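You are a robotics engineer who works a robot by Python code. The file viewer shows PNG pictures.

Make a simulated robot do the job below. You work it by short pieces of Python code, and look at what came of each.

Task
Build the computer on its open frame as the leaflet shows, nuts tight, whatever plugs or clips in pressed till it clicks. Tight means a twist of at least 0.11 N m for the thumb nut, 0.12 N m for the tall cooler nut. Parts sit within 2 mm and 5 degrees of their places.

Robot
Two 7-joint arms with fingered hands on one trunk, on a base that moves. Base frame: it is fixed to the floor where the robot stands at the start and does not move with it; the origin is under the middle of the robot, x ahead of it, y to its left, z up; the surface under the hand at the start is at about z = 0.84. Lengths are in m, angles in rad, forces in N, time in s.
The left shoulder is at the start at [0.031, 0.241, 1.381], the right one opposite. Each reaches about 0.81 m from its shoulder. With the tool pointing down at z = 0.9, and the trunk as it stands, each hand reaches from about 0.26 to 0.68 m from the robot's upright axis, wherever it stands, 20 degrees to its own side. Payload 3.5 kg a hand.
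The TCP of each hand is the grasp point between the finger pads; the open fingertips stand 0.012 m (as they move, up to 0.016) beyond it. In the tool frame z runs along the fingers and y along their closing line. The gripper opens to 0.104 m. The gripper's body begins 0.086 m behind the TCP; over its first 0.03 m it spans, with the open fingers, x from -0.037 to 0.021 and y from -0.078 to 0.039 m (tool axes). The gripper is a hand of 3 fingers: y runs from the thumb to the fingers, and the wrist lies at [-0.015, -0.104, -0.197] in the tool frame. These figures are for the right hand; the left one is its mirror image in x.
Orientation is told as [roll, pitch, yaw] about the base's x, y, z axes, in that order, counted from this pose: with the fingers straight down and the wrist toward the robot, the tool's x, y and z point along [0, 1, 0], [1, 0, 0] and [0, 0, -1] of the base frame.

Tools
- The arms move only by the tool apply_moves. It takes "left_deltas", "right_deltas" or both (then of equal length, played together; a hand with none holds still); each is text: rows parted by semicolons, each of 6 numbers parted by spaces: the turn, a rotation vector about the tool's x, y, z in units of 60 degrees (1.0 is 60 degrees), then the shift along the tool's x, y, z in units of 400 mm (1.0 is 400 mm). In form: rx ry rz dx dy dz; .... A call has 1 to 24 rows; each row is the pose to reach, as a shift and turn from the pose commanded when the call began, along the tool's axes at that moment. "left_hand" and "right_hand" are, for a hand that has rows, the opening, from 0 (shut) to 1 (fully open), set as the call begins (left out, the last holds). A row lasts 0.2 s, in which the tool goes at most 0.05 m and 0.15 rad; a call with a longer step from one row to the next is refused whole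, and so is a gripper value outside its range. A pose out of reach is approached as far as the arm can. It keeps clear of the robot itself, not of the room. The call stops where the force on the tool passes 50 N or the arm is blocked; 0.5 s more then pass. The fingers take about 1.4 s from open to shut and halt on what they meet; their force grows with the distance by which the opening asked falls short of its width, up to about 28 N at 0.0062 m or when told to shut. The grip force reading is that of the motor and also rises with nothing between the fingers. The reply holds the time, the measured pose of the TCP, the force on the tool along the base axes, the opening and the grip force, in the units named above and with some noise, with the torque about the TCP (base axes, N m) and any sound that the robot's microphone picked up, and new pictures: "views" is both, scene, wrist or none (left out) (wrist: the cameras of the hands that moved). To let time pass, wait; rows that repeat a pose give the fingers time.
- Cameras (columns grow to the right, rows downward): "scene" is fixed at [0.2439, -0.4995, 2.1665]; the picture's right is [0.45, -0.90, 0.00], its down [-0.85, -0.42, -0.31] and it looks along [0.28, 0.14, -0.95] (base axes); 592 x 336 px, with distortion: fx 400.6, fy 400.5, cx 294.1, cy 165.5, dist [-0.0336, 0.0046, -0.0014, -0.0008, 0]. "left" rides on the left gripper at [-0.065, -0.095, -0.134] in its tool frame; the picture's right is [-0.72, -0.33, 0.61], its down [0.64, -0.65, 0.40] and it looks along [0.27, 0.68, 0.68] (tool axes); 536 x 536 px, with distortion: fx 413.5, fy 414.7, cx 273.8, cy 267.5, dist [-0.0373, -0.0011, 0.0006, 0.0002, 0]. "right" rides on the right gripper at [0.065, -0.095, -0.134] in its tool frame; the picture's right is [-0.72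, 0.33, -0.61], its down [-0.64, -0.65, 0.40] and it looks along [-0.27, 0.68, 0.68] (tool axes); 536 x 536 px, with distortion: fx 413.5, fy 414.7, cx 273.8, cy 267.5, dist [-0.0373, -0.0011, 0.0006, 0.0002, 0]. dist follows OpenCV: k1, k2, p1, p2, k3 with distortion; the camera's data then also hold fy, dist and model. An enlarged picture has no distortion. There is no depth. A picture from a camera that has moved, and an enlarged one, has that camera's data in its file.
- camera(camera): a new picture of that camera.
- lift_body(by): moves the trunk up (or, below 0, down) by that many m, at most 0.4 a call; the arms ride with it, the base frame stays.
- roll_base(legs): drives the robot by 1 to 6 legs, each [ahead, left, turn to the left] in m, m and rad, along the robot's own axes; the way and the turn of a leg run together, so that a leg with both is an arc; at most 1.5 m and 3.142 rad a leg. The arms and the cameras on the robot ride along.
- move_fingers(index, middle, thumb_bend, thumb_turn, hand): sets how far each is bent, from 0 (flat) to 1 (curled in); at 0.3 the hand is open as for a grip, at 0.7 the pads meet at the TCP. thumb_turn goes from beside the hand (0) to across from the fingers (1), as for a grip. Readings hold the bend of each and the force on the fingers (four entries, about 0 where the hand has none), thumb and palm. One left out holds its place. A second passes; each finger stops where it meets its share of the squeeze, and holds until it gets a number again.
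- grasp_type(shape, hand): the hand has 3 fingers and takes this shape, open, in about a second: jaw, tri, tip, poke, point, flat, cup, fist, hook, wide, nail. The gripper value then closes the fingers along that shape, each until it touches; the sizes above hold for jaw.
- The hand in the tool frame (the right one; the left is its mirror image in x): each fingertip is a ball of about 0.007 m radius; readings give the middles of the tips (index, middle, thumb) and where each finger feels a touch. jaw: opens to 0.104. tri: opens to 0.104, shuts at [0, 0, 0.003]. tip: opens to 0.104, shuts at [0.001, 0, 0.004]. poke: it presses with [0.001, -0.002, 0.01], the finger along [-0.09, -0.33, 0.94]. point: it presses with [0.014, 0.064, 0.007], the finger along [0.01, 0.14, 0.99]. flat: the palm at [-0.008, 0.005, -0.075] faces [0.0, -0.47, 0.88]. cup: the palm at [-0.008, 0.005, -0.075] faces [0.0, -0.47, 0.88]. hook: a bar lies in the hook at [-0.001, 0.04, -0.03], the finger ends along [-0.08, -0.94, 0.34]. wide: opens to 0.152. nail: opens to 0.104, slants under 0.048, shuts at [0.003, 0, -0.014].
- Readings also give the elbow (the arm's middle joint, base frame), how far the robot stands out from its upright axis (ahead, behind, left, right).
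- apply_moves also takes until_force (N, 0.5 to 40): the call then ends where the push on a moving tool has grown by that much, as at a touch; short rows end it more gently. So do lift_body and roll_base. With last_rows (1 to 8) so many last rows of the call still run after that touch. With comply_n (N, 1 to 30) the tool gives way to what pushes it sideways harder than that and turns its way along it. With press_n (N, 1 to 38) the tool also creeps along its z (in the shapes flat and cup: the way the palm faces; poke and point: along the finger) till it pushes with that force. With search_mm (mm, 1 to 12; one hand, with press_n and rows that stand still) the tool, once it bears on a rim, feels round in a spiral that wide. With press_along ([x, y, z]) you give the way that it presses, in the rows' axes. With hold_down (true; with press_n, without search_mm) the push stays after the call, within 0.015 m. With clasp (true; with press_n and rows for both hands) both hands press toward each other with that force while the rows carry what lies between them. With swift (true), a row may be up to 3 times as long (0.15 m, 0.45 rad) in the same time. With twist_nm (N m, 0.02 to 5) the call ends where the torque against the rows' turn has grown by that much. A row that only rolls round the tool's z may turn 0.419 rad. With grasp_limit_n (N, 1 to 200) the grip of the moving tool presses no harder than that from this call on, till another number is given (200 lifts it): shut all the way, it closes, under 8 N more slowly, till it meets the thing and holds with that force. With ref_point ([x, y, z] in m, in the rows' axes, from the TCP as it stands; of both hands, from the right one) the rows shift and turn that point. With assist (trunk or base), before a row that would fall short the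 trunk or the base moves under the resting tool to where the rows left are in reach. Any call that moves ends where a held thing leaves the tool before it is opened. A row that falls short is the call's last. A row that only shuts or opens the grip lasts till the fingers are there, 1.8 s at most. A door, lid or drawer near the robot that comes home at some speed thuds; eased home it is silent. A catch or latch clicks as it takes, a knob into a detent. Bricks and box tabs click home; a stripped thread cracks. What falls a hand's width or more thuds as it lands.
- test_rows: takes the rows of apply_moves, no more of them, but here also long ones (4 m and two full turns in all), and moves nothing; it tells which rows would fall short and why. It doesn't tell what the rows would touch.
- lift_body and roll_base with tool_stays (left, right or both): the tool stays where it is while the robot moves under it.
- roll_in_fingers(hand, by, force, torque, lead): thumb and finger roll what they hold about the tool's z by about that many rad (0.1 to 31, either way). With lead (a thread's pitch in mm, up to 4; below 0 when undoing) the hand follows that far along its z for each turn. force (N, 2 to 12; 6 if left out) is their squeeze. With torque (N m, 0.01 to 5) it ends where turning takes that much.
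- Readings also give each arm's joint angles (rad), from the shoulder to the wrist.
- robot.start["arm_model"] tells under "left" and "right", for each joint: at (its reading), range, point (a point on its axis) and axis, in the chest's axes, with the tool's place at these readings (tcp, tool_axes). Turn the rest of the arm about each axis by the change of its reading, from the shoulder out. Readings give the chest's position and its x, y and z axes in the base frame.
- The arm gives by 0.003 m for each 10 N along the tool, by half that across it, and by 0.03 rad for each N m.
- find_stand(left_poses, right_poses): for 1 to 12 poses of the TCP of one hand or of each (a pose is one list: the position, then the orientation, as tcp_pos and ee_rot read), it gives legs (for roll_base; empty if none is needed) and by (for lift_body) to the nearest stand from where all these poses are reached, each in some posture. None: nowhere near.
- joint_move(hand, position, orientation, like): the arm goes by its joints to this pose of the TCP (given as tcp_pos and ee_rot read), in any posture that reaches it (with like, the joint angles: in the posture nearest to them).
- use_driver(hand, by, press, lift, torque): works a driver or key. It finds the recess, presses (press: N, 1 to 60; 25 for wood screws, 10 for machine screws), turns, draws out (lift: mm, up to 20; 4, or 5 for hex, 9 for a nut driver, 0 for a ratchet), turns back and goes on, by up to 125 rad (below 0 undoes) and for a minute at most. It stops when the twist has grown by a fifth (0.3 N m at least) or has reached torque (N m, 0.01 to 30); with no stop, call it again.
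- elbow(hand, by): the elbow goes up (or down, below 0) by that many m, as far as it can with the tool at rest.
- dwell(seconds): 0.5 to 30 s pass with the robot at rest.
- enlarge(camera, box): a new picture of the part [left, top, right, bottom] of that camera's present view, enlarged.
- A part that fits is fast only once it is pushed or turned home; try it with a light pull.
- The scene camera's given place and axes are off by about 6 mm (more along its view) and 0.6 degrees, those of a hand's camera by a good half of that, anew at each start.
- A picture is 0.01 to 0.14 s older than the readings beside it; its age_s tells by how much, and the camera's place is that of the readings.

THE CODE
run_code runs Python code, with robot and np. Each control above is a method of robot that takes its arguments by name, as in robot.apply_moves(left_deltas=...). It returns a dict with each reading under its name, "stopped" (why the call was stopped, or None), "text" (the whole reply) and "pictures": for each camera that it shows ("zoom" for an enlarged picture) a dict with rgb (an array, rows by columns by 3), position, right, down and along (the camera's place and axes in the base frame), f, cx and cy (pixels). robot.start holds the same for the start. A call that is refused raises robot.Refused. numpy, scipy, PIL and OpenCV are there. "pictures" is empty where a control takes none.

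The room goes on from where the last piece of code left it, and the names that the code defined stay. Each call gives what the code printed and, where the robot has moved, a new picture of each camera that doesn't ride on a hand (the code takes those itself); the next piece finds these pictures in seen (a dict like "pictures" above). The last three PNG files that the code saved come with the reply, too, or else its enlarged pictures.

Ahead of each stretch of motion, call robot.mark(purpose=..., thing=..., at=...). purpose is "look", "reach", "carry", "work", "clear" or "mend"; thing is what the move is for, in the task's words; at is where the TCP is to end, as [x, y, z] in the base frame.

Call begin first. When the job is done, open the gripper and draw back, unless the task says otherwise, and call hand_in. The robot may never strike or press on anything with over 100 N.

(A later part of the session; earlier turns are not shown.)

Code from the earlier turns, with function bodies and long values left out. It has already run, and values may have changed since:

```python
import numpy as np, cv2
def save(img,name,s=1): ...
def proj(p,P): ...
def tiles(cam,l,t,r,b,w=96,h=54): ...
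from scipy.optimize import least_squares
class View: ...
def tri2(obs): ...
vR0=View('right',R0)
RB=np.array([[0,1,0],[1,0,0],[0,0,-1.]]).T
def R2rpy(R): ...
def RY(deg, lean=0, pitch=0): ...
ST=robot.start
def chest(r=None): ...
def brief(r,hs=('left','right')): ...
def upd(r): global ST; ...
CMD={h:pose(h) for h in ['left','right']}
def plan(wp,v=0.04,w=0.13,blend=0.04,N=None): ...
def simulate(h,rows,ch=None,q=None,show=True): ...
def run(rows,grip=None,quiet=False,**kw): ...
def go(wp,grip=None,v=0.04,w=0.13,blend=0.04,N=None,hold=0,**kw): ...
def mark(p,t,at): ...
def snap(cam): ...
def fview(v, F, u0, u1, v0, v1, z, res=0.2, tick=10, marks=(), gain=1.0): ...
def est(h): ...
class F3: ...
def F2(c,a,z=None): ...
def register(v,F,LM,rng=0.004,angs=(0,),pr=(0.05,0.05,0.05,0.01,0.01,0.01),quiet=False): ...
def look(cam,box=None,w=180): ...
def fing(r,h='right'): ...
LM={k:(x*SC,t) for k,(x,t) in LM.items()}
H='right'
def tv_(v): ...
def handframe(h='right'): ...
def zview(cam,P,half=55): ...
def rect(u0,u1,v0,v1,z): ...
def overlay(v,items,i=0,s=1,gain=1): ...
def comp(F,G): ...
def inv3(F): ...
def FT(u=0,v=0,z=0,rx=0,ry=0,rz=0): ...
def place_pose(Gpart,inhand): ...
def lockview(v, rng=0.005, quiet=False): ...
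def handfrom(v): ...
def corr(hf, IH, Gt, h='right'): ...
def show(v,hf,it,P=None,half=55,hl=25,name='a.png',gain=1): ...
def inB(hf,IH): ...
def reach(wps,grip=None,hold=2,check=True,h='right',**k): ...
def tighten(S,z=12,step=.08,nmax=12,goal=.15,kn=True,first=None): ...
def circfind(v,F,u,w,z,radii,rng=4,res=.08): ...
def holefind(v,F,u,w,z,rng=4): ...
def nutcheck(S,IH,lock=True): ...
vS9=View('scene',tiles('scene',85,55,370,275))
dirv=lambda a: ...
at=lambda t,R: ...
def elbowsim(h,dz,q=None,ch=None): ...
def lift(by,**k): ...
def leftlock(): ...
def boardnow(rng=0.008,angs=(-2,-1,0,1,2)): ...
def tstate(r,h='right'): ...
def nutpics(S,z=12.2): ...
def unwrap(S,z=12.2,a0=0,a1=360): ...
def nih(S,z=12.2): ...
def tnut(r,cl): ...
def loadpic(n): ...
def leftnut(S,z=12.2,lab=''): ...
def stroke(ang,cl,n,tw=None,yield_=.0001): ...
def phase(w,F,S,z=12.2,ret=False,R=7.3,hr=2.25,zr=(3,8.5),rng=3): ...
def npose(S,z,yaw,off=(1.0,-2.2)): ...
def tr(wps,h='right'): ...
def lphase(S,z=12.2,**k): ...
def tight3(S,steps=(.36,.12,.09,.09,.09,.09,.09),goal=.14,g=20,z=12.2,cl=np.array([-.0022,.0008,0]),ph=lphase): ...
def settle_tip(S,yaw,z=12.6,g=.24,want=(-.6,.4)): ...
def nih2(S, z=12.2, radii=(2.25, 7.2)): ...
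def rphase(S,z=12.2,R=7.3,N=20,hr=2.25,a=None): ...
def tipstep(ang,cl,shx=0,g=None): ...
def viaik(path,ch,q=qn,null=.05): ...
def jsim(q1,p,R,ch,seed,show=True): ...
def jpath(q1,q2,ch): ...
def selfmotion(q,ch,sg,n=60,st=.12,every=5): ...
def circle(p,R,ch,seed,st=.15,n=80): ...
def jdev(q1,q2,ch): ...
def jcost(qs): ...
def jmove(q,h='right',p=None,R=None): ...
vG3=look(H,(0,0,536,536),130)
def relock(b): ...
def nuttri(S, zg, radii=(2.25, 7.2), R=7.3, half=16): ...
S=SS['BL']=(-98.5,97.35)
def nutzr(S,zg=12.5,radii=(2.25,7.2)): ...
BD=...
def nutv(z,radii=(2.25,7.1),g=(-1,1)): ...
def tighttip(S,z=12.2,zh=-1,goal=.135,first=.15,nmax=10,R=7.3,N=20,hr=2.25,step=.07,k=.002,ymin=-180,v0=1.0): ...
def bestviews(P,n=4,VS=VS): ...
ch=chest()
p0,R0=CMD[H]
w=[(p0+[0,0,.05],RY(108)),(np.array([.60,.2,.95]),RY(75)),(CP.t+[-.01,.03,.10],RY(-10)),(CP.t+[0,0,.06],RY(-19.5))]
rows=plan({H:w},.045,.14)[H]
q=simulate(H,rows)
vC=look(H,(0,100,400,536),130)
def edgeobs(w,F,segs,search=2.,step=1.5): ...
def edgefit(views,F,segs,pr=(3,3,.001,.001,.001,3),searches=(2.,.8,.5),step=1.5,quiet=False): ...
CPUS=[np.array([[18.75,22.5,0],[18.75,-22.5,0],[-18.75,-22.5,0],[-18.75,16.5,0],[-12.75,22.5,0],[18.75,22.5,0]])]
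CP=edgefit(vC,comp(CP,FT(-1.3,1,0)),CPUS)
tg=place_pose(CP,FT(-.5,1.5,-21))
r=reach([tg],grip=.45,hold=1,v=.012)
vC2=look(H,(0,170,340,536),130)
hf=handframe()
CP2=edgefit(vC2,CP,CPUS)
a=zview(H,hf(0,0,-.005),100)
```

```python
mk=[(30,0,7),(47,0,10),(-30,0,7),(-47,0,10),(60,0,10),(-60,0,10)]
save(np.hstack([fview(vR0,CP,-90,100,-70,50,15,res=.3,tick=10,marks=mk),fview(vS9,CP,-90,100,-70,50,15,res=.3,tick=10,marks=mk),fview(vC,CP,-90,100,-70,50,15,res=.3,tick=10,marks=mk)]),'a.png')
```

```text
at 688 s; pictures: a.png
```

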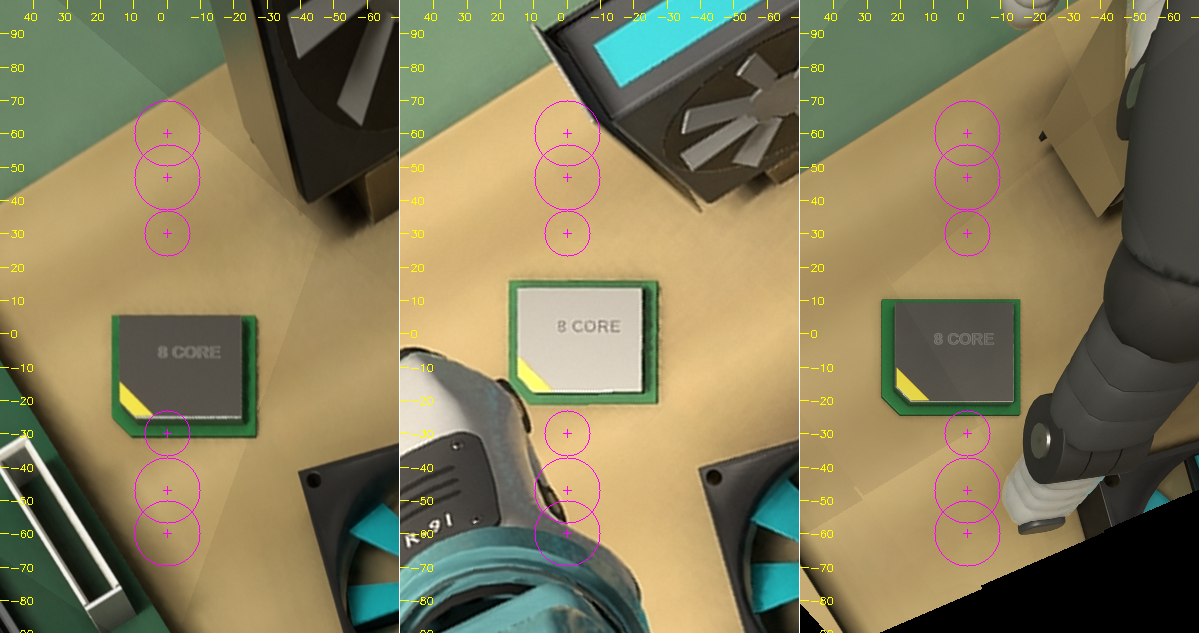

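```python
b=zview('left',hf(0,0,.025),32);print(proj(View('left',snap('left')).fixed()[0],hf(0,0,.025)))
Fs=F3(hf.t,hf.R@np.array([[0,-1,0],[0,0,-1],[1,0,0.]]))
# side plane: first axis up, second axis backward
s_=zview('scene',hf(0,0,.025),18)
save(np.hstack([fview(b,Fs,-25,90,-80,80,0,res=.25,tick=10),fview(vC2,Fs,-25,90,-80,80,0,res=.25,tick=10,gain=1.4)]),'a.png')
```

```text
[494.469   74.0546]
at 688 s; pictures: a.png
```

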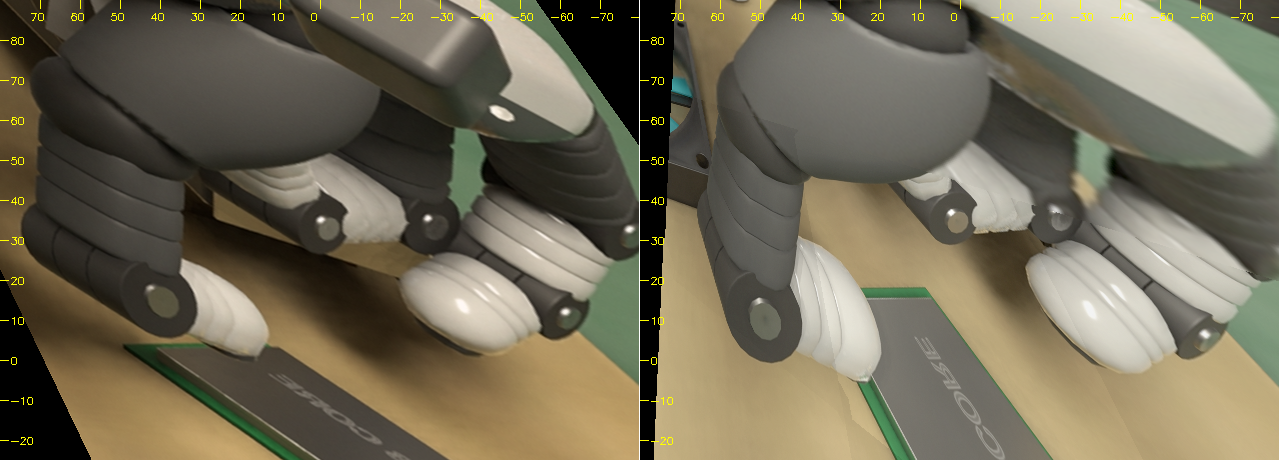

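```python
f=lambda w,px:(w,w.nrm(Fs.mm(90-px[1]*.25,80-px[0]*.25,0)))
for nm,pa,pb in [('thumbIP',(162,298),(125,320)),('idxDIP',(568,313),(568,340)),('thumb nail',(255,356),(228,380)),('midDIP',(327,225),(318,222)),('midPIP',(433,224),(418,217))]:
    X,e=tri2([f(b,pa),f(vC2,pb)]);print(nm,np.round(hf.inv(X)*1e3,1),np.round(e*1e3,1))
x=comp(inv3(hf),CP2).t*1e3;p0,R0=CMD[H];d=R0@RB.T@np.array([x[0]+.3,x[1]-1.3,0])/1e3
r=run({H:[(p0+d*min(1,k/.012)-[0,0,k],R0) for k in (.006,.014,.02,.023,.025,.027,.029,.031)]},until_force=2.5);fing(r)
vC2=look(H,(0,170,340,536),130);hf=handframe();CP2=edgefit(vC2,CP,CPUS);print(comp(inv3(hf),CP2))
a=zview(H,hf(0,0,.005),100);save(overlay(a,[(CP2,CPUS)],s=1.6,gain=1.3),'a.png')
```

```text
thumbIP [-54.7   8.7  25.8] [0.4 0.4]
idxDIP [40.8 10.  23.6] [1.1 1.1]
thumb nail [-31.2   8.1  11. ] [0.6 0.6]
midDIP [-1.7  1.4 35.9] [0.5 0.5]
midPIP [25.1  0.7 35.6] [0.9 0.9]
t 690.9 stopped stopped in row 8 (right hand): the force on the tool changed by as much as was asked; the commanded pose now lies on the row's line, as far along as the tool got {}
  right [ 0.683  -0.1926  0.8412] [  0.    0.2 -19.8] F [-0.9, -0.6, 2.0] T [-0.02, -0.04, 0.0] w 0.0461 g 0.1 el [0.3127, -0.0944, 1.0324]
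    [0.61, 0.93, 0.39, 1.0] [[0.0009, 0.03, -0.014], [-0.0093, -0.0034, -0.047], [0.0008, -0.0307, -0.0145]] [1.0, 0.1, 0.0, 0.0, 0.0, 0.0] [[0.0046, 0.0268, -0.006], None, None]
  fit d [-0.72 -0.17  0.   -0.   -0.   -0.52] inl 75/96 med 0.12
F3 t=[-1.54  1.23  6.59] rpy=[-0.01 -0.23 -0.58]
at 691 s; pictures: scene, a.png
```

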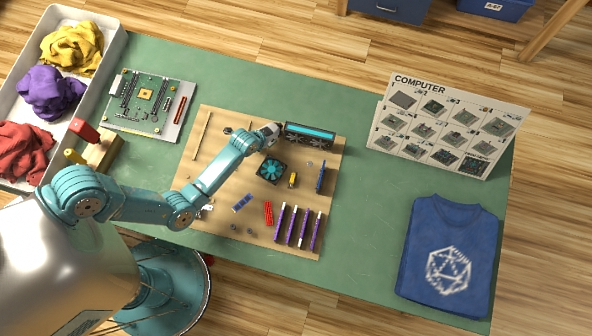

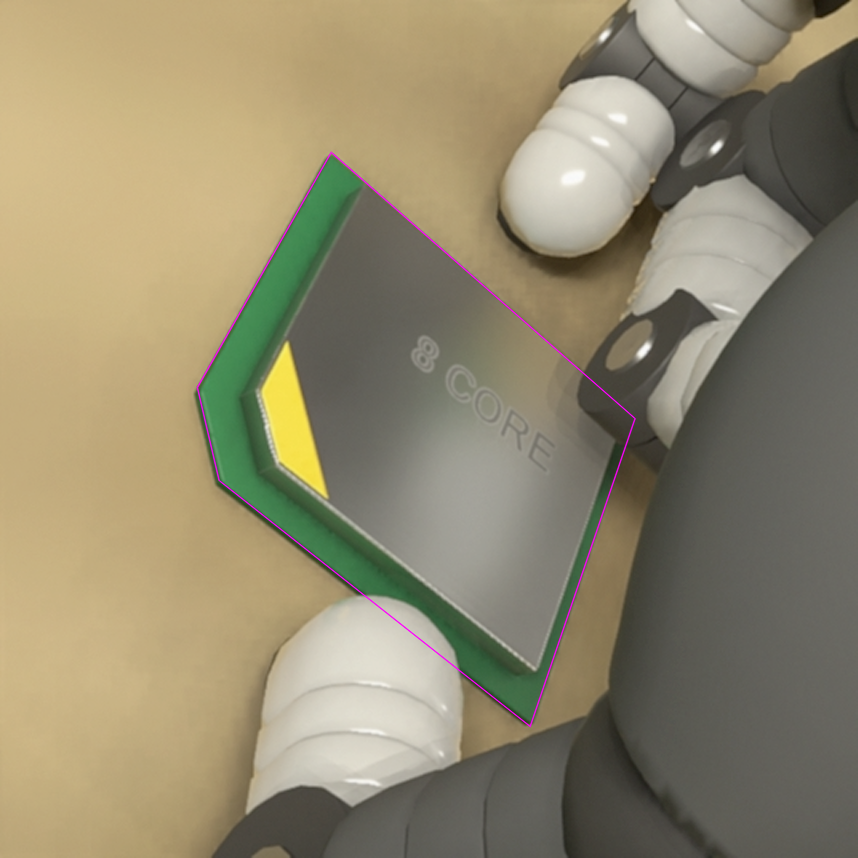

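```python
mark('reach','CPU',CMD[H][0])
r=run({H:[CMD[H]]*2},grip={H:0},grasp_limit_n=6,press_n=3);fing(r)
vC2=look(H,(0,170,340,536),130);hf=handframe();CP2=edgefit(vC2,CP2,CPUS,pr=(3,3,2,3,3,3));print(comp(inv3(hf),CP2))
a=zview(H,hf(0,0,.005),100);save(overlay(a,[(CP2,CPUS)],s=1.6,gain=1.3),'a.png')
```

```text
t 692.8 stopped None {}
  right [ 0.6819 -0.1928  0.8398] [  0.    0.2 -19.8] F [-1.6, -0.6, 3.8] T [-0.02, -0.01, 0.0] w 0.028 g 6.4 el [0.3121, -0.0937, 1.0363]
    [0.71, 0.99, 0.5, 1.0] [[0.002, 0.0193, -0.0133], [-0.0089, -0.0023, -0.0555], [0.0021, -0.0232, -0.0148]] [7.1, 0.0, 0.1, 0.0, 8.1, 0.0] [[-0.0004, 0.0152, -0.009], None, [0.0003, -0.0159, -0.0082]]
  fit d [-1.31  2.16  1.11  0.42 -0.24  1.28] inl 89/92 med 0.02
F3 t=[-2.62  3.13  8.31] rpy=[ 0.42 -0.43  0.69]
at 693 s; pictures: scene, a.png
```

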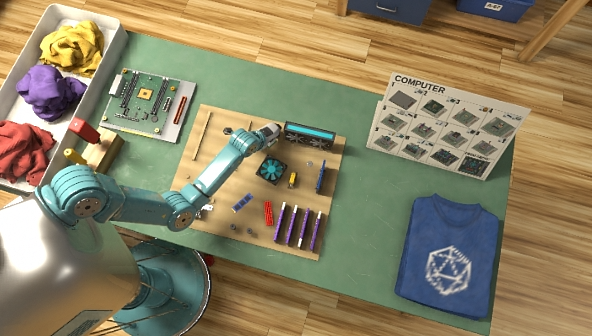

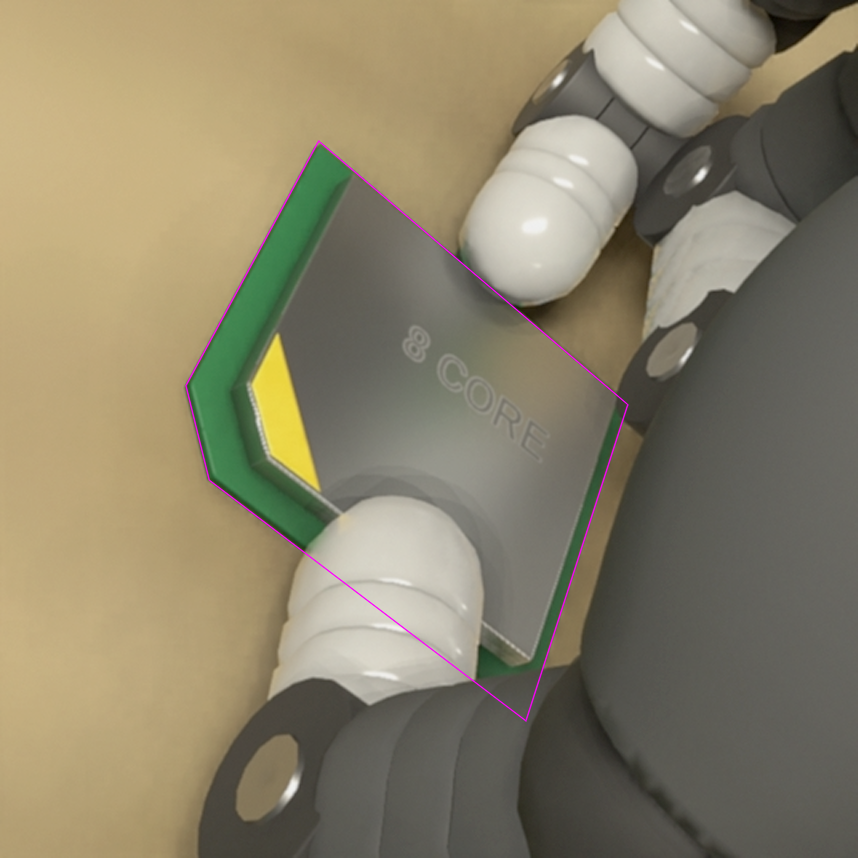

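```python
mark('carry','CPU',BD.mm(30,-4,-4));p0,R0=CMD[H]
r=run({H:[(p0+[0,0,z],R0) for z in (.003,.01,.018,.028,.04)]});fing(r)
def inhand(F,segs,pr=(2,2,2,4,4,4),searches=(2.,.8,.5),box=(0,170,340,536)):
    w=tv_(look(H,box,130));return edgefit(w,F,segs,pr,searches),w
IH,w=inhand(comp(inv3(hf),CP2),CPUS);print(IH)
a=tv_(zview(H,handframe()(0,0,.005),100));save(overlay(a,[(IH,CPUS)],s=1.6,gain=1.3),'a.png')
```

```text
t 694.2 stopped None {}
  right [ 0.6818 -0.1914  0.8782] [  0.    0.2 -19.8] F [0.1, -0.6, -0.5] T [0.0, 0.02, 0.0] w 0.0273 g 6.4 el [0.3117, -0.1027, 1.0346]
    [0.71, 1.0, 0.5, 1.0] [[0.002, 0.0193, -0.0133], [-0.0095, -0.0018, -0.0593], [0.0021, -0.0232, -0.0148]] [4.8, 0.0, 0.0, 0.1, 4.8, 0.0] [[-0.0021, 0.0147, -0.0084], None, [-0.0021, -0.0172, -0.0074]]
  fit d [-0.44 -0.76 -1.3  -1.23 -2.49  2.04] inl 57/77 med 0.09
F3 t=[-3.03  2.38  7.  ] rpy=[-0.82 -2.93  2.71]
at 694 s; pictures: scene, a.png
```

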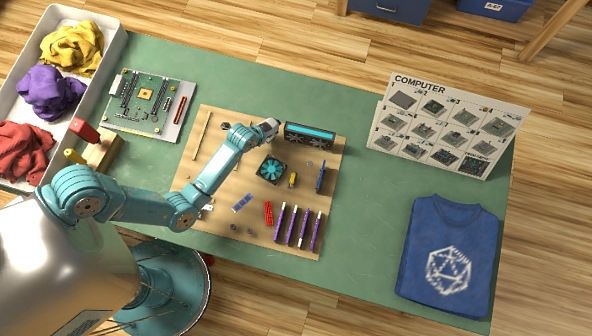

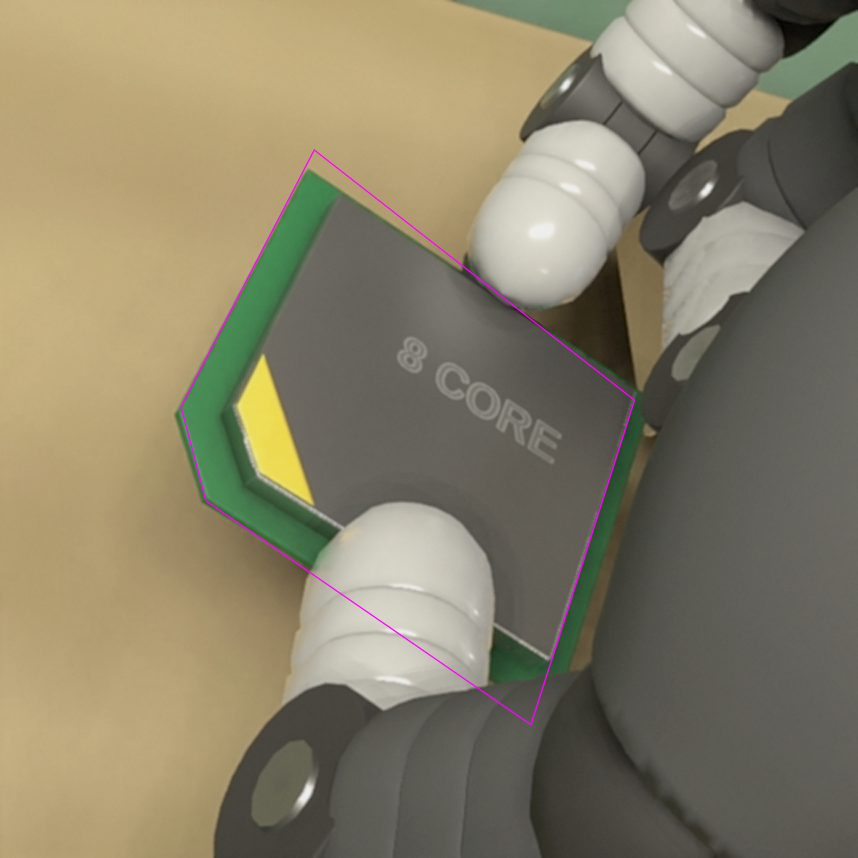

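```python
def poly(a,b,c,z): return np.array([[a,b,z],[a,-b,z],[-a,-b,z],[-a,b-c,z],[-a+c,b,z],[a,b,z]])
G=edgefit(vC,CP,[poly(15.75,19,4.7,3.)],pr=(1,1,2,.01,.01,.01));print(comp(inv3(CP),G))
CPUM=CPUS+[poly(15.75,19,4.7,3.)]
def escore(w,F,segs):
    O=edgeobs(w,F,segs,.5);return sum(o[5]*(abs((proj(o[1],F.mm(*o[0]))-o[2])@o[3]/o[4])<.15) for o in O)
def multifit(w,F,segs,starts,pr=(2,2,2,4,4,4),searches=(2.,1.2,.7,.5)):
    R_=[]
    for s in starts:
        G=edgefit(w,comp(F,FT(*s)),segs,pr,searches,quiet=True);R_.append((sum(escore(x,G,segs) for x in (w if isinstance(w,list) else [w])),G))
    R_.sort(key=lambda a:-a[0]);print('  scores',[round(a[0]) for a in R_]);return R_[0][1]
IH=multifit(w,IH,CPUM,[(0,0,0,0,0,0),(0,0,1,0,3,3),(0,0,1,-4,3,2),(0,0,1,4,3,4),(0,-1,1,-6,3,0)]);print(IH)
save(overlay(a,[(IH,CPUM)],s=1.6,gain=1.3),'a.png')
```

```text
fit d [ 0.05 -0.08  0.3   0.   -0.    0.  ] inl 62/89 med 0.02
F3 t=[ 0.05 -0.08  0.3 ] rpy=[ 0. -0.  0.]
  scores [123, 123, 120, 118, 75]
F3 t=[-2.14  1.36  6.24] rpy=[-8.05 -1.04  1.47]
at 694 s; pictures: a.png
```

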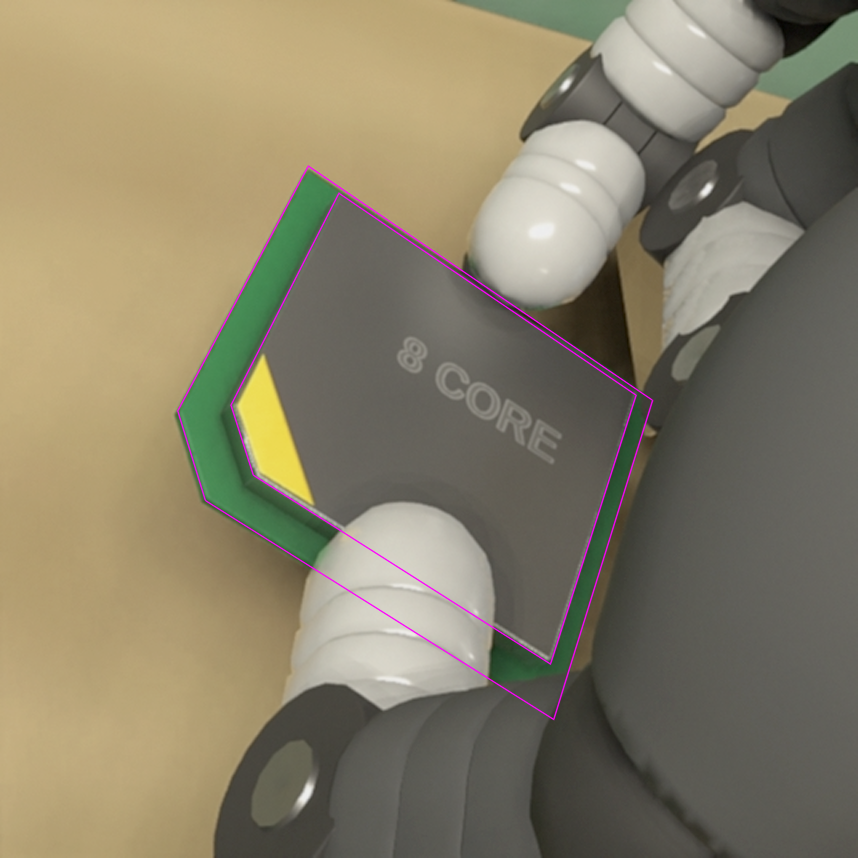

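```python
CPUM=CPUS+[poly(15.75,19,4.7,3.3)]
def boardabs():
    v=View('left',snap('left'));uv=proj(v.fixed()[0],np.array([BD.mm(u,w,0) for u in(-70,100) for w in (-60,80)]));l,t=uv.min(0);r_,b=uv.max(0)
    v=View('left',tiles('left',l,t,r_,b,w=80,h=80));G,o=register(v,BD,LM,.008,(-1.5,-.75,0,.75,1.5),pr=(.0005,.0005,.05,.02,.02,.0002),quiet=True);print('  left says',comp(inv3(BD),G),len(o));return F2(G.t,G.a,BD.t[2])
BD=boardabs();leftlock()
GC=lambda z:comp(BD,FT(30,-4.1,z));tg=place_pose(GC(16),IH);p0,R0=CMD[H]
w_=[(p0+[-.005,.02,.045],R0),(np.array([.655,.14,.925]),RY(2,lean=-4)),place_pose(GC(52),IH),tg];tr(w_);print(np.degrees(R2rpy(tg[1])))
r=reach(w_,hold=1,v=.03,w=.1,blend=.025);fing(r)
def seepart(IH,segs,pr=(1,1,1,2,2,2),searches=(1.2,.7,.5),box=(0,100,340,536)):
    v=lockview(look(H,box,130));hf=handfrom(v);IH=edgefit(tv_(v),IH,segs,pr,searches);print('  in hand',IH,'\n  on board',inB(hf,IH));return v,hf,IH
v,hf,IH=seepart(IH,CPUM)
a,b=show(v,hf,[(comp(hf,IH),CPUM),(GC(3),CPUS)],P=hf.t+[0,0,.003],half=100,hl=35,gain=1.3)
```

```text
left says F3 t=[1.75 0.24 0.24] rpy=[-0.02 -0.01  0.03] 19
 lock left n 18 / 19 med 0.033 board off [-0.2  0.1  0.5] -0.03
every row is in reach
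[ 8.0266  1.2327 11.4255]
right rows 20 err 0.0000 margin 0.51 clear 0.056 gpuL row 0 elbow [0.3202 0.082  1.0196] q [ 0.28  0.11  0.57  1.6  -0.14 -1.22  0.41]
t 698.6 stopped None {}
  right [0.6453 0.2901 0.8692] [ 8.1  1.3 11.3] F [-0.5, 0.5, -0.1] T [-0.01, 0.0, 0.01] w 0.0272 g 5.7 el [0.344, 0.0471, 1.0204]
  err right [ 2.   0.2 -3.3  1.8  1.5 -2.7]
    [0.71, 1.0, 0.5, 1.0] [[0.002, 0.0193, -0.0133], [-0.0095, -0.0018, -0.0593], [0.0021, -0.0232, -0.0148]] [4.7, 0.0, 0.0, 0.1, 4.7, 0.0] [[-0.0023, 0.0154, -0.0082], None, [-0.0022, -0.0171, -0.007]]
 lock right n 9 / 9 med 0.006 board off [-1.6  0.  -0.7] 0.01
  fit d [-0.02 -0.17 -0.73 -4.81 -0.38 -0.2 ] inl 116/178 med 0.11
  in hand F3 t=[-2.14  1.09  5.54] rpy=[-12.86  -1.45   1.33] 
  on board F3 t=[33.57 -4.23 12.96] rpy=[-4.68 -0.27 -0.38]
at 699 s; pictures: scene, a.png
```

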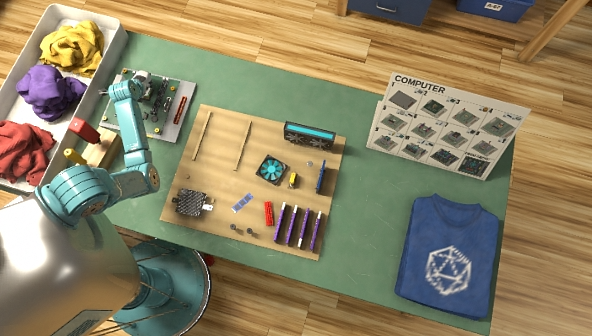

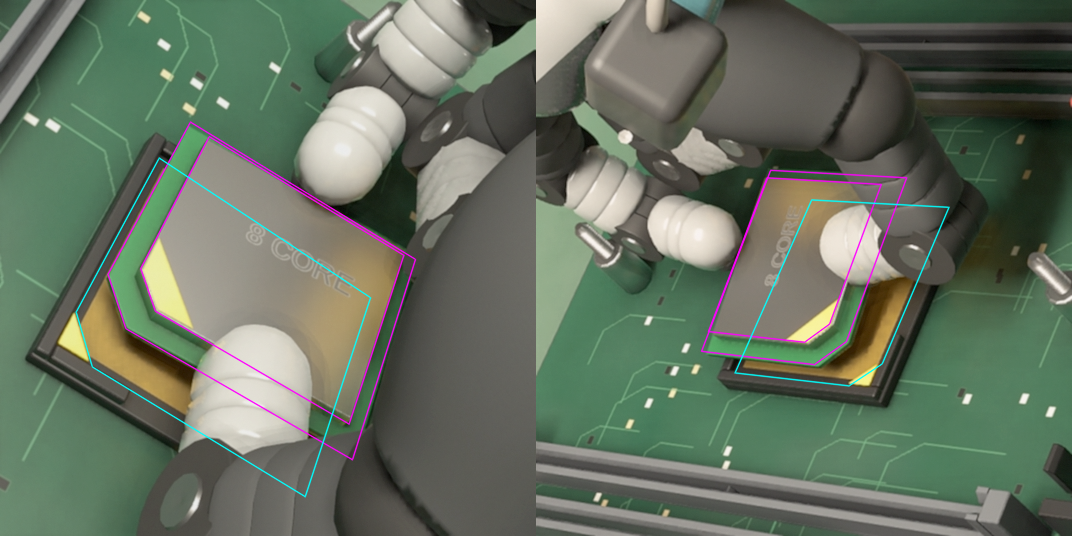

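```python
def leftview(P,half=45):
    v=View('left',snap('left'));uv=proj(v.fixed()[0],P);return relock(View('left',tiles('left',uv[0]-half,uv[1]-half,uv[0]+half,uv[1]+half,w=60,h=60)))
def seepart(IH,segs,pr=(1,1,1,4,3,2),searches=(1.5,.9,.6,.4),box=(0,100,340,536),left=True,starts=[(0,0,0,0,0,0)],half=45):
    v=lockview(look(H,box,130));hf=handfrom(v);G=comp(hf,IH)
    G=multifit([v]+([leftview(G.t,half)] if left else []),G,segs,starts,pr,searches);IH=comp(inv3(hf),G);print('  in hand',IH,'\n  on board',inB(hf,IH));return v,hf,IH
v,hf,IH=seepart(IH,CPUM,starts=[(0,0,0,0,0,0),(0,0,0,-3,0,0),(0,0,0,3,0,0)])
a,b=show(v,hf,[(comp(hf,IH),CPUM),(GC(3),CPUS)],P=hf.t+[0,0,.003],half=100,hl=35,gain=1.3)
```

```text
lock right n 9 / 9 med 0.007 board off [-1.6  0.  -0.7] 0.01
  scores [259, 258, 255]
  in hand F3 t=[-1.37  0.63  4.85] rpy=[-15.51  -1.18   1.6 ] 
  on board F3 t=[34.32 -4.61 12.2 ] rpy=[-7.32 -0.05 -0.07]
at 699 s; pictures: a.png
```

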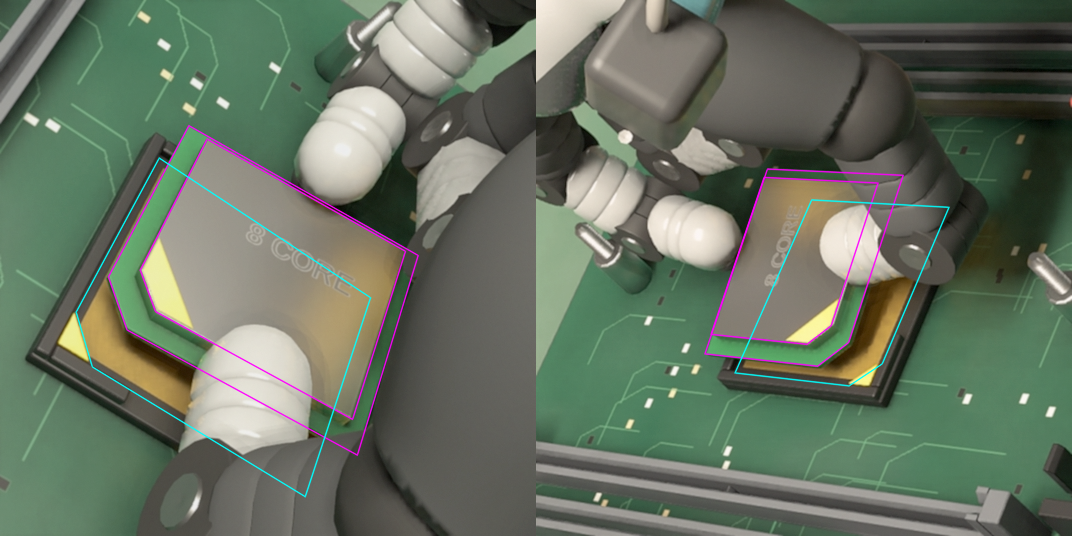

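```python
def goto(G,k=.5,v=.004,w=.05,hold=1,**kw):
    e=est(H)[0]-CMD[H][0];tg=corr(hf,IH,G);tg=(tg[0]+k*e,tg[1]);print('  lag',np.round(e*1e3,1));r=go({H:[tg]},v=v,w=w,hold=hold,quiet=True,**kw);tstate(r);return r
r=goto(GC(8.8))
v,hf,IH=seepart(IH,CPUM,starts=[(0,0,0,0,0,0),(0,0,0,-3,0,0)])
a,b=show(v,hf,[(comp(hf,IH),CPUM),(GC(3),CPUS)],P=hf.t+[0,0,.003],half=100,hl=35,gain=1.3)
```

```text
lag [ 2.   0.2 -3.3]
  t 699.7 None yaw 11.5 T [0.0, 0.02, 0.0] F [-0.2, 0.4, -0.3] w 0.0272 [4.7, 0.0, 0.1, 0.0, 4.6, 0.0] [[-1.9, 14.8, -8.8], None, [-1.8, -17.8, -6.6]] {}
 lock right n 10 / 11 med 0.017 board off [-1.2 -0.2 -1.1] -0.02
  scores [262, 262]
  in hand F3 t=[-0.77  0.5   4.14] rpy=[-16.57  -1.23   1.33] 
  on board F3 t=[31.77 -4.    7.5 ] rpy=[-1.07 -0.06 -0.31]
at 700 s; pictures: scene, a.png
```

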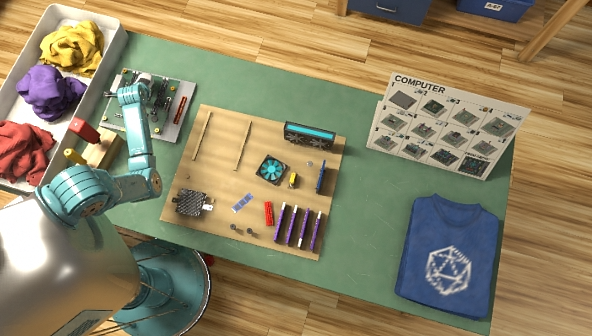

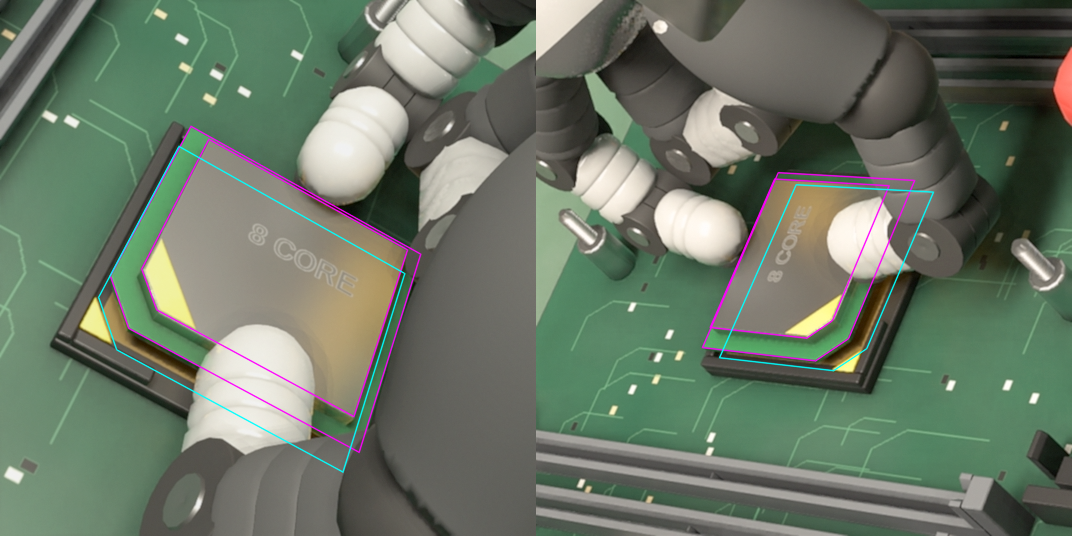

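```python
r=goto(GC(7.3),k=.15,hold=0)
v,hf,IH=seepart(IH,CPUM);x=inB(hf,IH).t*1e3
if abs(x[0]-30)<.7 and abs(x[1]+4.1)<.7:
    r=goto(comp(BD,FT((x[0]+30)/2,(x[1]-4.1)/2,3.0)),k=0,v=.0015,hold=0,until_force=2.5)
    v,hf,IH=seepart(IH,CPUM,starts=[(0,0,0,0,0,0),(0,0,1,0,0,0)])
a,b=show(v,hf,[(comp(hf,IH),CPUM),(GC(4.2),CPUS)],P=hf.t+[0,0,.003],half=100,hl=35,gain=1.3)
```

```text
lag [ 1.9  0.5 -2.7]
  t 700.2 None yaw 12.0 T [0.01, -0.04, 0.01] F [-0.5, 0.2, 0.1] w 0.0272 [4.7, 0.0, 0.1, 0.0, 4.7, 0.1] [[-2.4, 15.5, -7.7], None, [-1.9, -17.3, -7.3]] {}
 lock right n 10 / 11 med 0.019 board off [-2.  -0.8 -0.5] -0.0
  scores [276]
  in hand F3 t=[-0.96  0.6   4.39] rpy=[-16.64  -1.17   1.25] 
  on board F3 t=[29.48 -4.22  7.22] rpy=[-0.13  0.19  0.1 ]
  lag [ 1.2 -0.1 -1.9]
  t 701.2 None yaw 12.0 T [-0.01, 0.0, 0.0] F [0.1, -1.2, 0.4] w 0.0272 [4.8, 0.0, 0.1, 0.0, 4.7, 0.0] [[-1.6, 14.9, -7.7], None, [-1.2, -17.6, -6.5]] {}
 lock right n 10 / 10 med 0.017 board off [-2.2 -0.4 -0.4] -0.03
  scores [267, 267]
  in hand F3 t=[-0.83  0.32  4.14] rpy=[-16.17  -1.94   1.8 ] 
  on board F3 t=[29.92 -3.71  3.54] rpy=[ 0.31 -0.71  0.4 ]
at 701 s; pictures: scene, a.png
```

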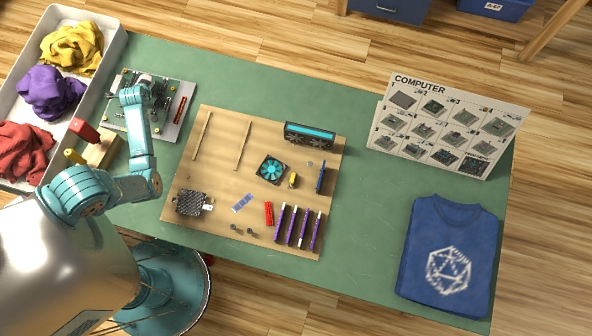

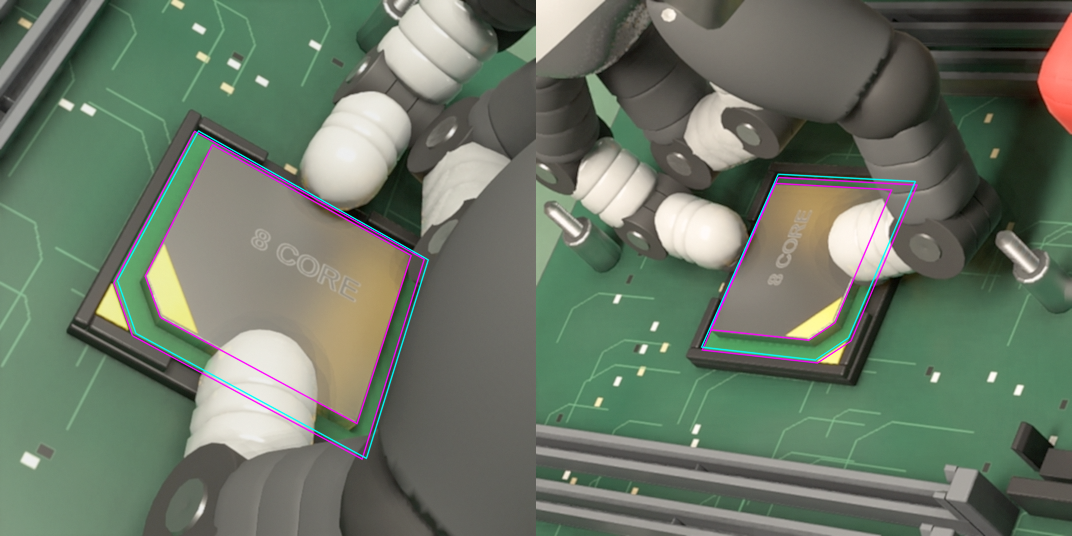

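```python
def sounds(r):
    known=('time','left','right_','trunk','robot x','stands','chest','right joints');return [l for l in r['text'].split('\n') if not l.startswith(known)]
p0,R0=CMD[H];mark('work','CPU',p0-[0,0,.002])
r=run({H:[(p0-[0,0,z],R0) for z in (.0012,.0024,.0036)]},until_force=5,quiet=True);tstate(r);print(sounds(r))
mark('clear','CPU',p0+[0,0,.04]);p1=CMD[H][0]
r=run({H:[(p1+[.0005,0,.0006],R0)]},grip={H:.35},quiet=True);tstate(r)
r=run({H:[(p1+[.001,0,z],R0) for z in (.004,.012,.024)]},quiet=True);tstate(r)
v=lockview(look(H,(0,100,340,536),130));G=multifit([v,leftview(GC(4).t)],GC(4),CPUM,[(0,0,0,0,0,0)],pr=(1,1,1,3,3,2));print(comp(inv3(BD),G))
hf=handfrom(v);a,b=show(v,hf,[(G,CPUM)],P=G.t,half=100,hl=35,gain=1.3)
```

```text
t 702.1 None yaw 11.9 T [0.0, 0.02, -0.05] F [0.1, -0.1, 3.4] w 0.0273 [6.1, 0.0, 0.1, 0.1, 6.8, 0.0] [[-1.7, 15.0, -8.8], None, [-1.7, -17.2, -6.4]] {}
[]
  t 703.3 None yaw 11.9 T [0.0, 0.0, -0.01] F [-0.1, 0.1, 2.7] w 0.0371 [0.8, 0.1, 0.1, 0.0, 1.3, 0.1] [[-2.1, 21.3, -8.2], None, [-2.9, -21.6, -6.2]] {}
  t 704.3 None yaw 11.9 T [-0.01, -0.03, -0.01] F [0.0, 0.4, 0.0] w 0.0366 [0.1, 0.0, 0.0, 0.0, 0.0, 0.1] [] {}
 lock right n 11 / 11 med 0.018 board off [-1.6 -0.5 -1. ] -0.06
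  scores [287]
F3 t=[30.5  -3.82  3.6 ] rpy=[-0.1  -0.56 -0.23]
at 704 s; pictures: scene, a.png
```

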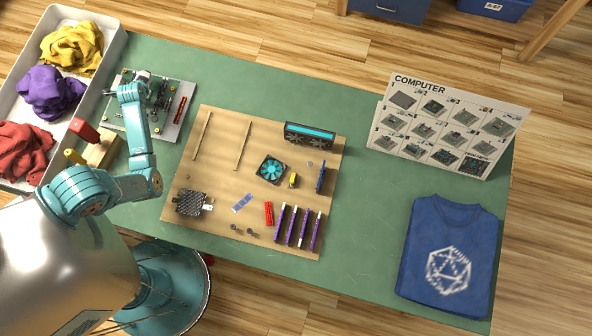

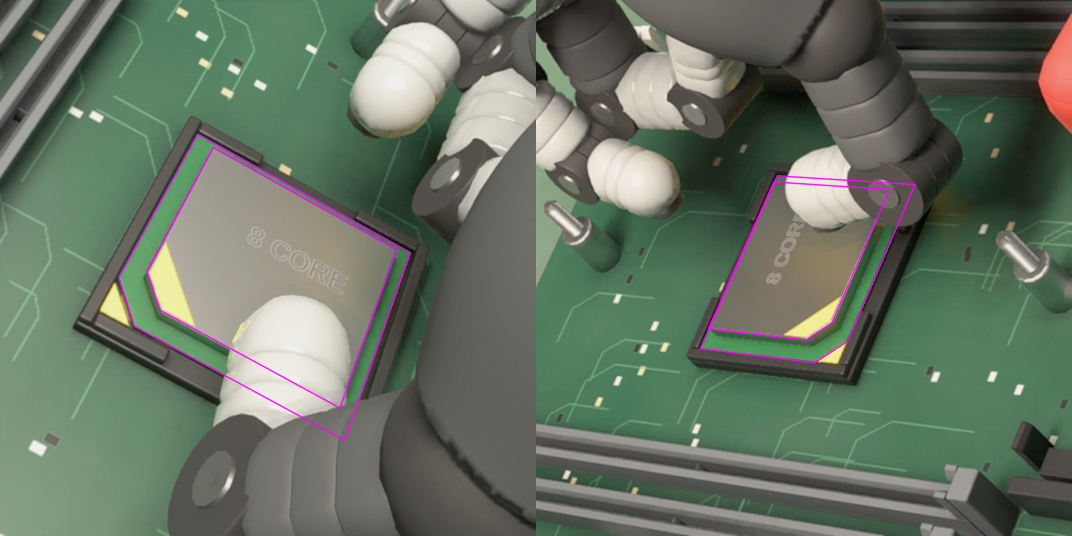

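```python
M2S=[np.array([[11,40,0],[11,-40,0],[2.4,-40,0],[2.4,-36,0],[-2.4,-36,0],[-2.4,-40,0],[-11,-40,0],[-11,40,0],[11,40,0]])]
M2=edgefit([vR0,vG3],F2([.444,-.214,.8469],69.1),M2S,pr=(2,2,.3,.001,.001,2));print(M2)
GV=16.;NZ=6.3
def gpose(F,dz,lean=4.5,gv=GV,off=(-.5,1.3)):
    R=RY(F.a,lean=lean);c=F.mm(0,gv,dz);return (c-R@np.array([off[1],off[0],-NZ])/1e3,R)
p0,R0=CMD[H];mark('reach','M.2 SSD',gpose(M2,-.9)[0])
w_=[(p0+[0,-.01,.035],RY(15,lean=12)),(np.array([.56,-.05,.935]),RY(45,lean=6)),gpose(M2,60),gpose(M2,16)];tr(w_)
r=reach(w_,grip=.31,hold=1,v=.04,w=.12,blend=.03);fing(r)
vM=look(H,(0,100,400,536),130);hf=handframe();M2=edgefit(vM,M2,M2S,pr=(3,3,.01,.001,.001,2));print(M2,comp(inv3(hf),M2))
a=zview(H,hf(0,0,-.005),130);save(overlay(a,[(M2,M2S)],s=1.6,gain=1.3),'a.png')
```

```text
fit d [ 0.15 -0.65 -1.32  0.    0.   -0.09] inl 267/274 med 0.03
F3 t=[ 444.66 -214.1   845.58] rpy=[ 0.    0.   69.01]
every row is in reach
right rows 17 err 0.0000 margin 0.15 clear 0.038 talln row 16 elbow [ 0.1726 -0.2235  1.1377] q [-0.95  0.04  1.27  1.52  1.67 -1.37 -1.6 ]
t 708.2 stopped None {}
  right [ 0.4314 -0.206   0.8547] [ 4.6  0.  69. ] F [0.5, 0.0, -0.5] T [0.03, -0.01, -0.03] w 0.0329 g 0.2 el [0.1733, -0.2222, 1.1381]
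  err right [ 0.9  3.2 -0.1  0.5  2.3 -0.6]
    [0.69, 0.93, 0.5, 1.0] [[0.0028, 0.0245, -0.0135], [-0.0094, -0.0023, -0.0476], [0.0016, -0.0236, -0.0152]] [0.0, 0.0, 0.1, 0.0, 0.0, 0.1] None
  fit d [-0.02 -0.73  0.    0.   -0.   -0.5 ] inl 47/52 med 0.05
F3 t=[ 445.34 -214.38  845.58] rpy=[ 0.    0.   68.51] F3 t=[ -3.79 -16.91  -8.22] rpy=[-4.63 -0.06 -0.46]
at 708 s; pictures: scene, a.png
```

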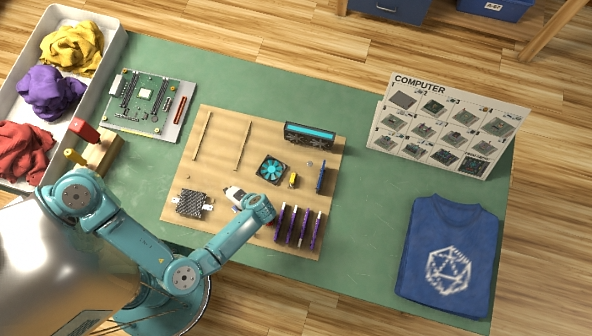

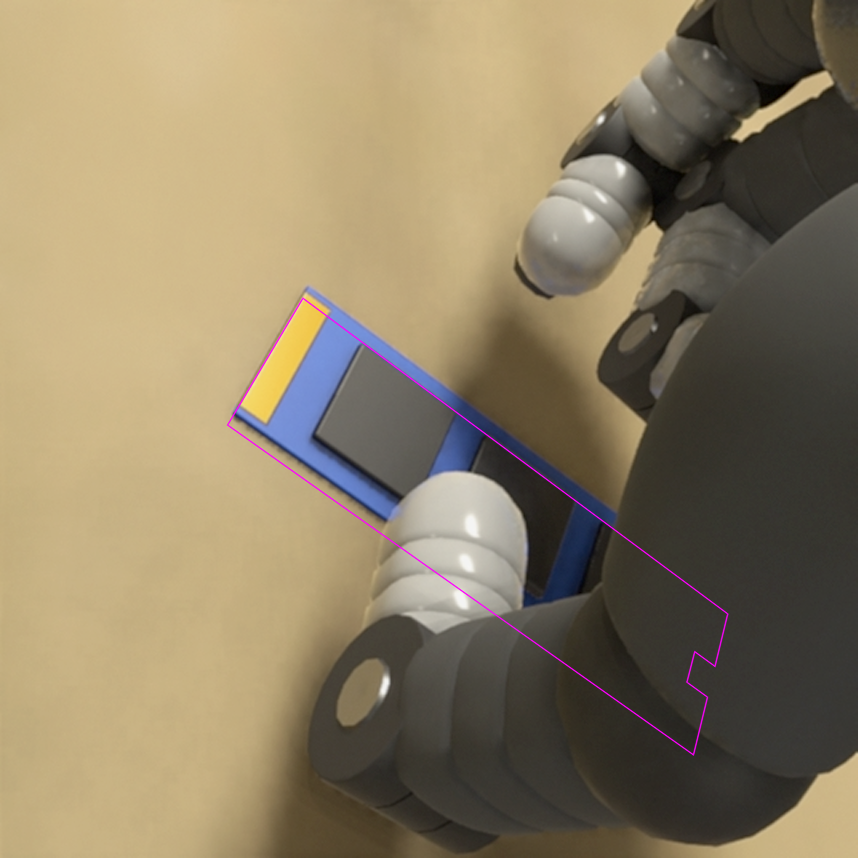

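```python
M2M=M2S+[rect(-7.9,7.9,c-8.4,c+8.4,1.3) for c in (21.2,-.8,-22.8)]+[np.array([[10,35.6,0],[-10,35.6,0]])]
M20=edgefit(vR0,F2([.444,-.214,.8469],69.1),M2S,pr=(2,2,.01,.001,.001,2))
for c in (21.2,-.8,-22.8):
    G=edgefit([vR0],M20,[rect(-7.9,7.9,c-8.4,c+8.4,1.3)],pr=(1,1,.01,.001,.001,.01))
M2=multifit(vM,F2(M2.t,69.,.8469),M2M,[(0,0,0,0,0,0),(2,0,0,0,0,0),(1,1,0,0,0,0),(-1,0,0,0,0,0)],pr=(3,3,.01,.001,.001,2));print(M2,comp(inv3(hf),M2))
save(overlay(a,[(M2,M2M)],s=1.6,gain=1.3),'a.png')
```

```text
fit d [ 0.13 -0.12  0.   -0.   -0.   -0.17] inl 136/137 med 0.03
  fit d [ 0.06  0.4   0.   -0.   -0.    0.  ] inl 42/42 med 0.08
  fit d [ 0.04  0.38  0.   -0.   -0.   -0.  ] inl 33/42 med 0.05
  fit d [ 0.01  0.47  0.   -0.   -0.   -0.  ] inl 42/42 med 0.02
  scores [114, 114, 112, 76]
F3 t=[ 445.4  -212.83  846.9 ] rpy=[ 0.    0.   68.75] F3 t=[ -2.32 -16.31  -6.95] rpy=[-4.63 -0.04 -0.22]
at 708 s; pictures: a.png
```

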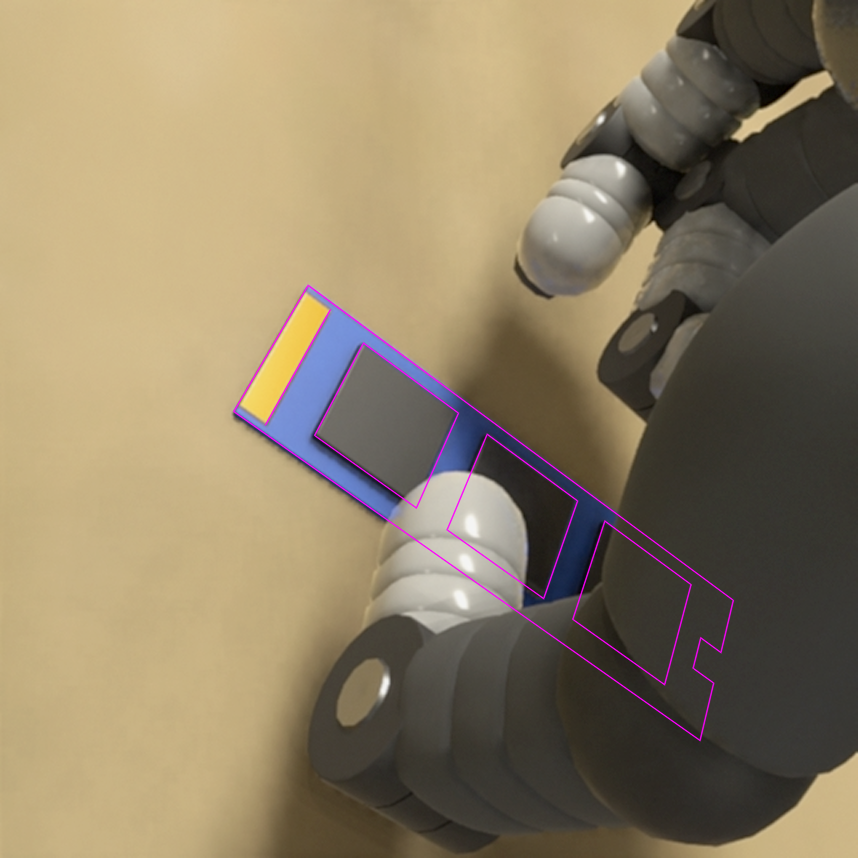

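```python
M2M=M2S+[rect(-7.9,7.9,c-8.4,c+8.4,1.3) for c in (21.6,-.4,-22.4)]+[np.array([[10,35.6,0],[-10,35.6,0]])]
e=est(H)[0]-CMD[H][0];tg=gpose(M2,-.9);pt=tg[0]-.5*e*[1,1,0];p0=CMD[H][0]
r=run({H:[(pt+[0,0,z],tg[1]) for z in (.011,.005,.002,0,-.002,-.004)]},until_force=2.5);fing(r)
vM=look(H,(0,100,400,536),130);hf=handframe();M2=multifit(vM,M2,M2M,[(0,0,0,0,0,0),(1,0,0,0,0,0),(-1,0,0,0,0,0)],pr=(3,3,.5,.001,.001,2));print(M2,comp(inv3(hf),M2))
a=zview(H,hf(0,0,.005),130);save(overlay(a,[(M2,M2M)],s=1.6,gain=1.3),'a.png')
```

```text
t 709.9 stopped stopped in row 6 (right hand): the force on the tool changed by as much as was asked; the commanded pose now lies on the row's line, as far along as the tool got {}
  right [ 0.4313 -0.2071  0.8394] [ 4.5  0.1 68.6] F [-0.2, -0.7, 1.6] T [0.05, -0.02, -0.01] w 0.0325 g 0.2 el [0.1792, -0.219, 1.1264]
    [0.7, 0.93, 0.5, 1.0] [[0.002, 0.0233, -0.0144], [-0.0094, -0.0023, -0.0476], [0.0016, -0.0236, -0.0152]] [1.6, 0.0, 0.1, 0.1, 0.0, 0.1] [[0.006, 0.0202, -0.006], None, None]
  scores [123, 122, 77]
F3 t=[ 444.18 -214.04  846.8 ] rpy=[ 0.    0.   68.75] F3 t=[ -2.02 -14.49   8.49] rpy=[-4.53 -0.02  0.19]
at 710 s; pictures: scene, a.png
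```

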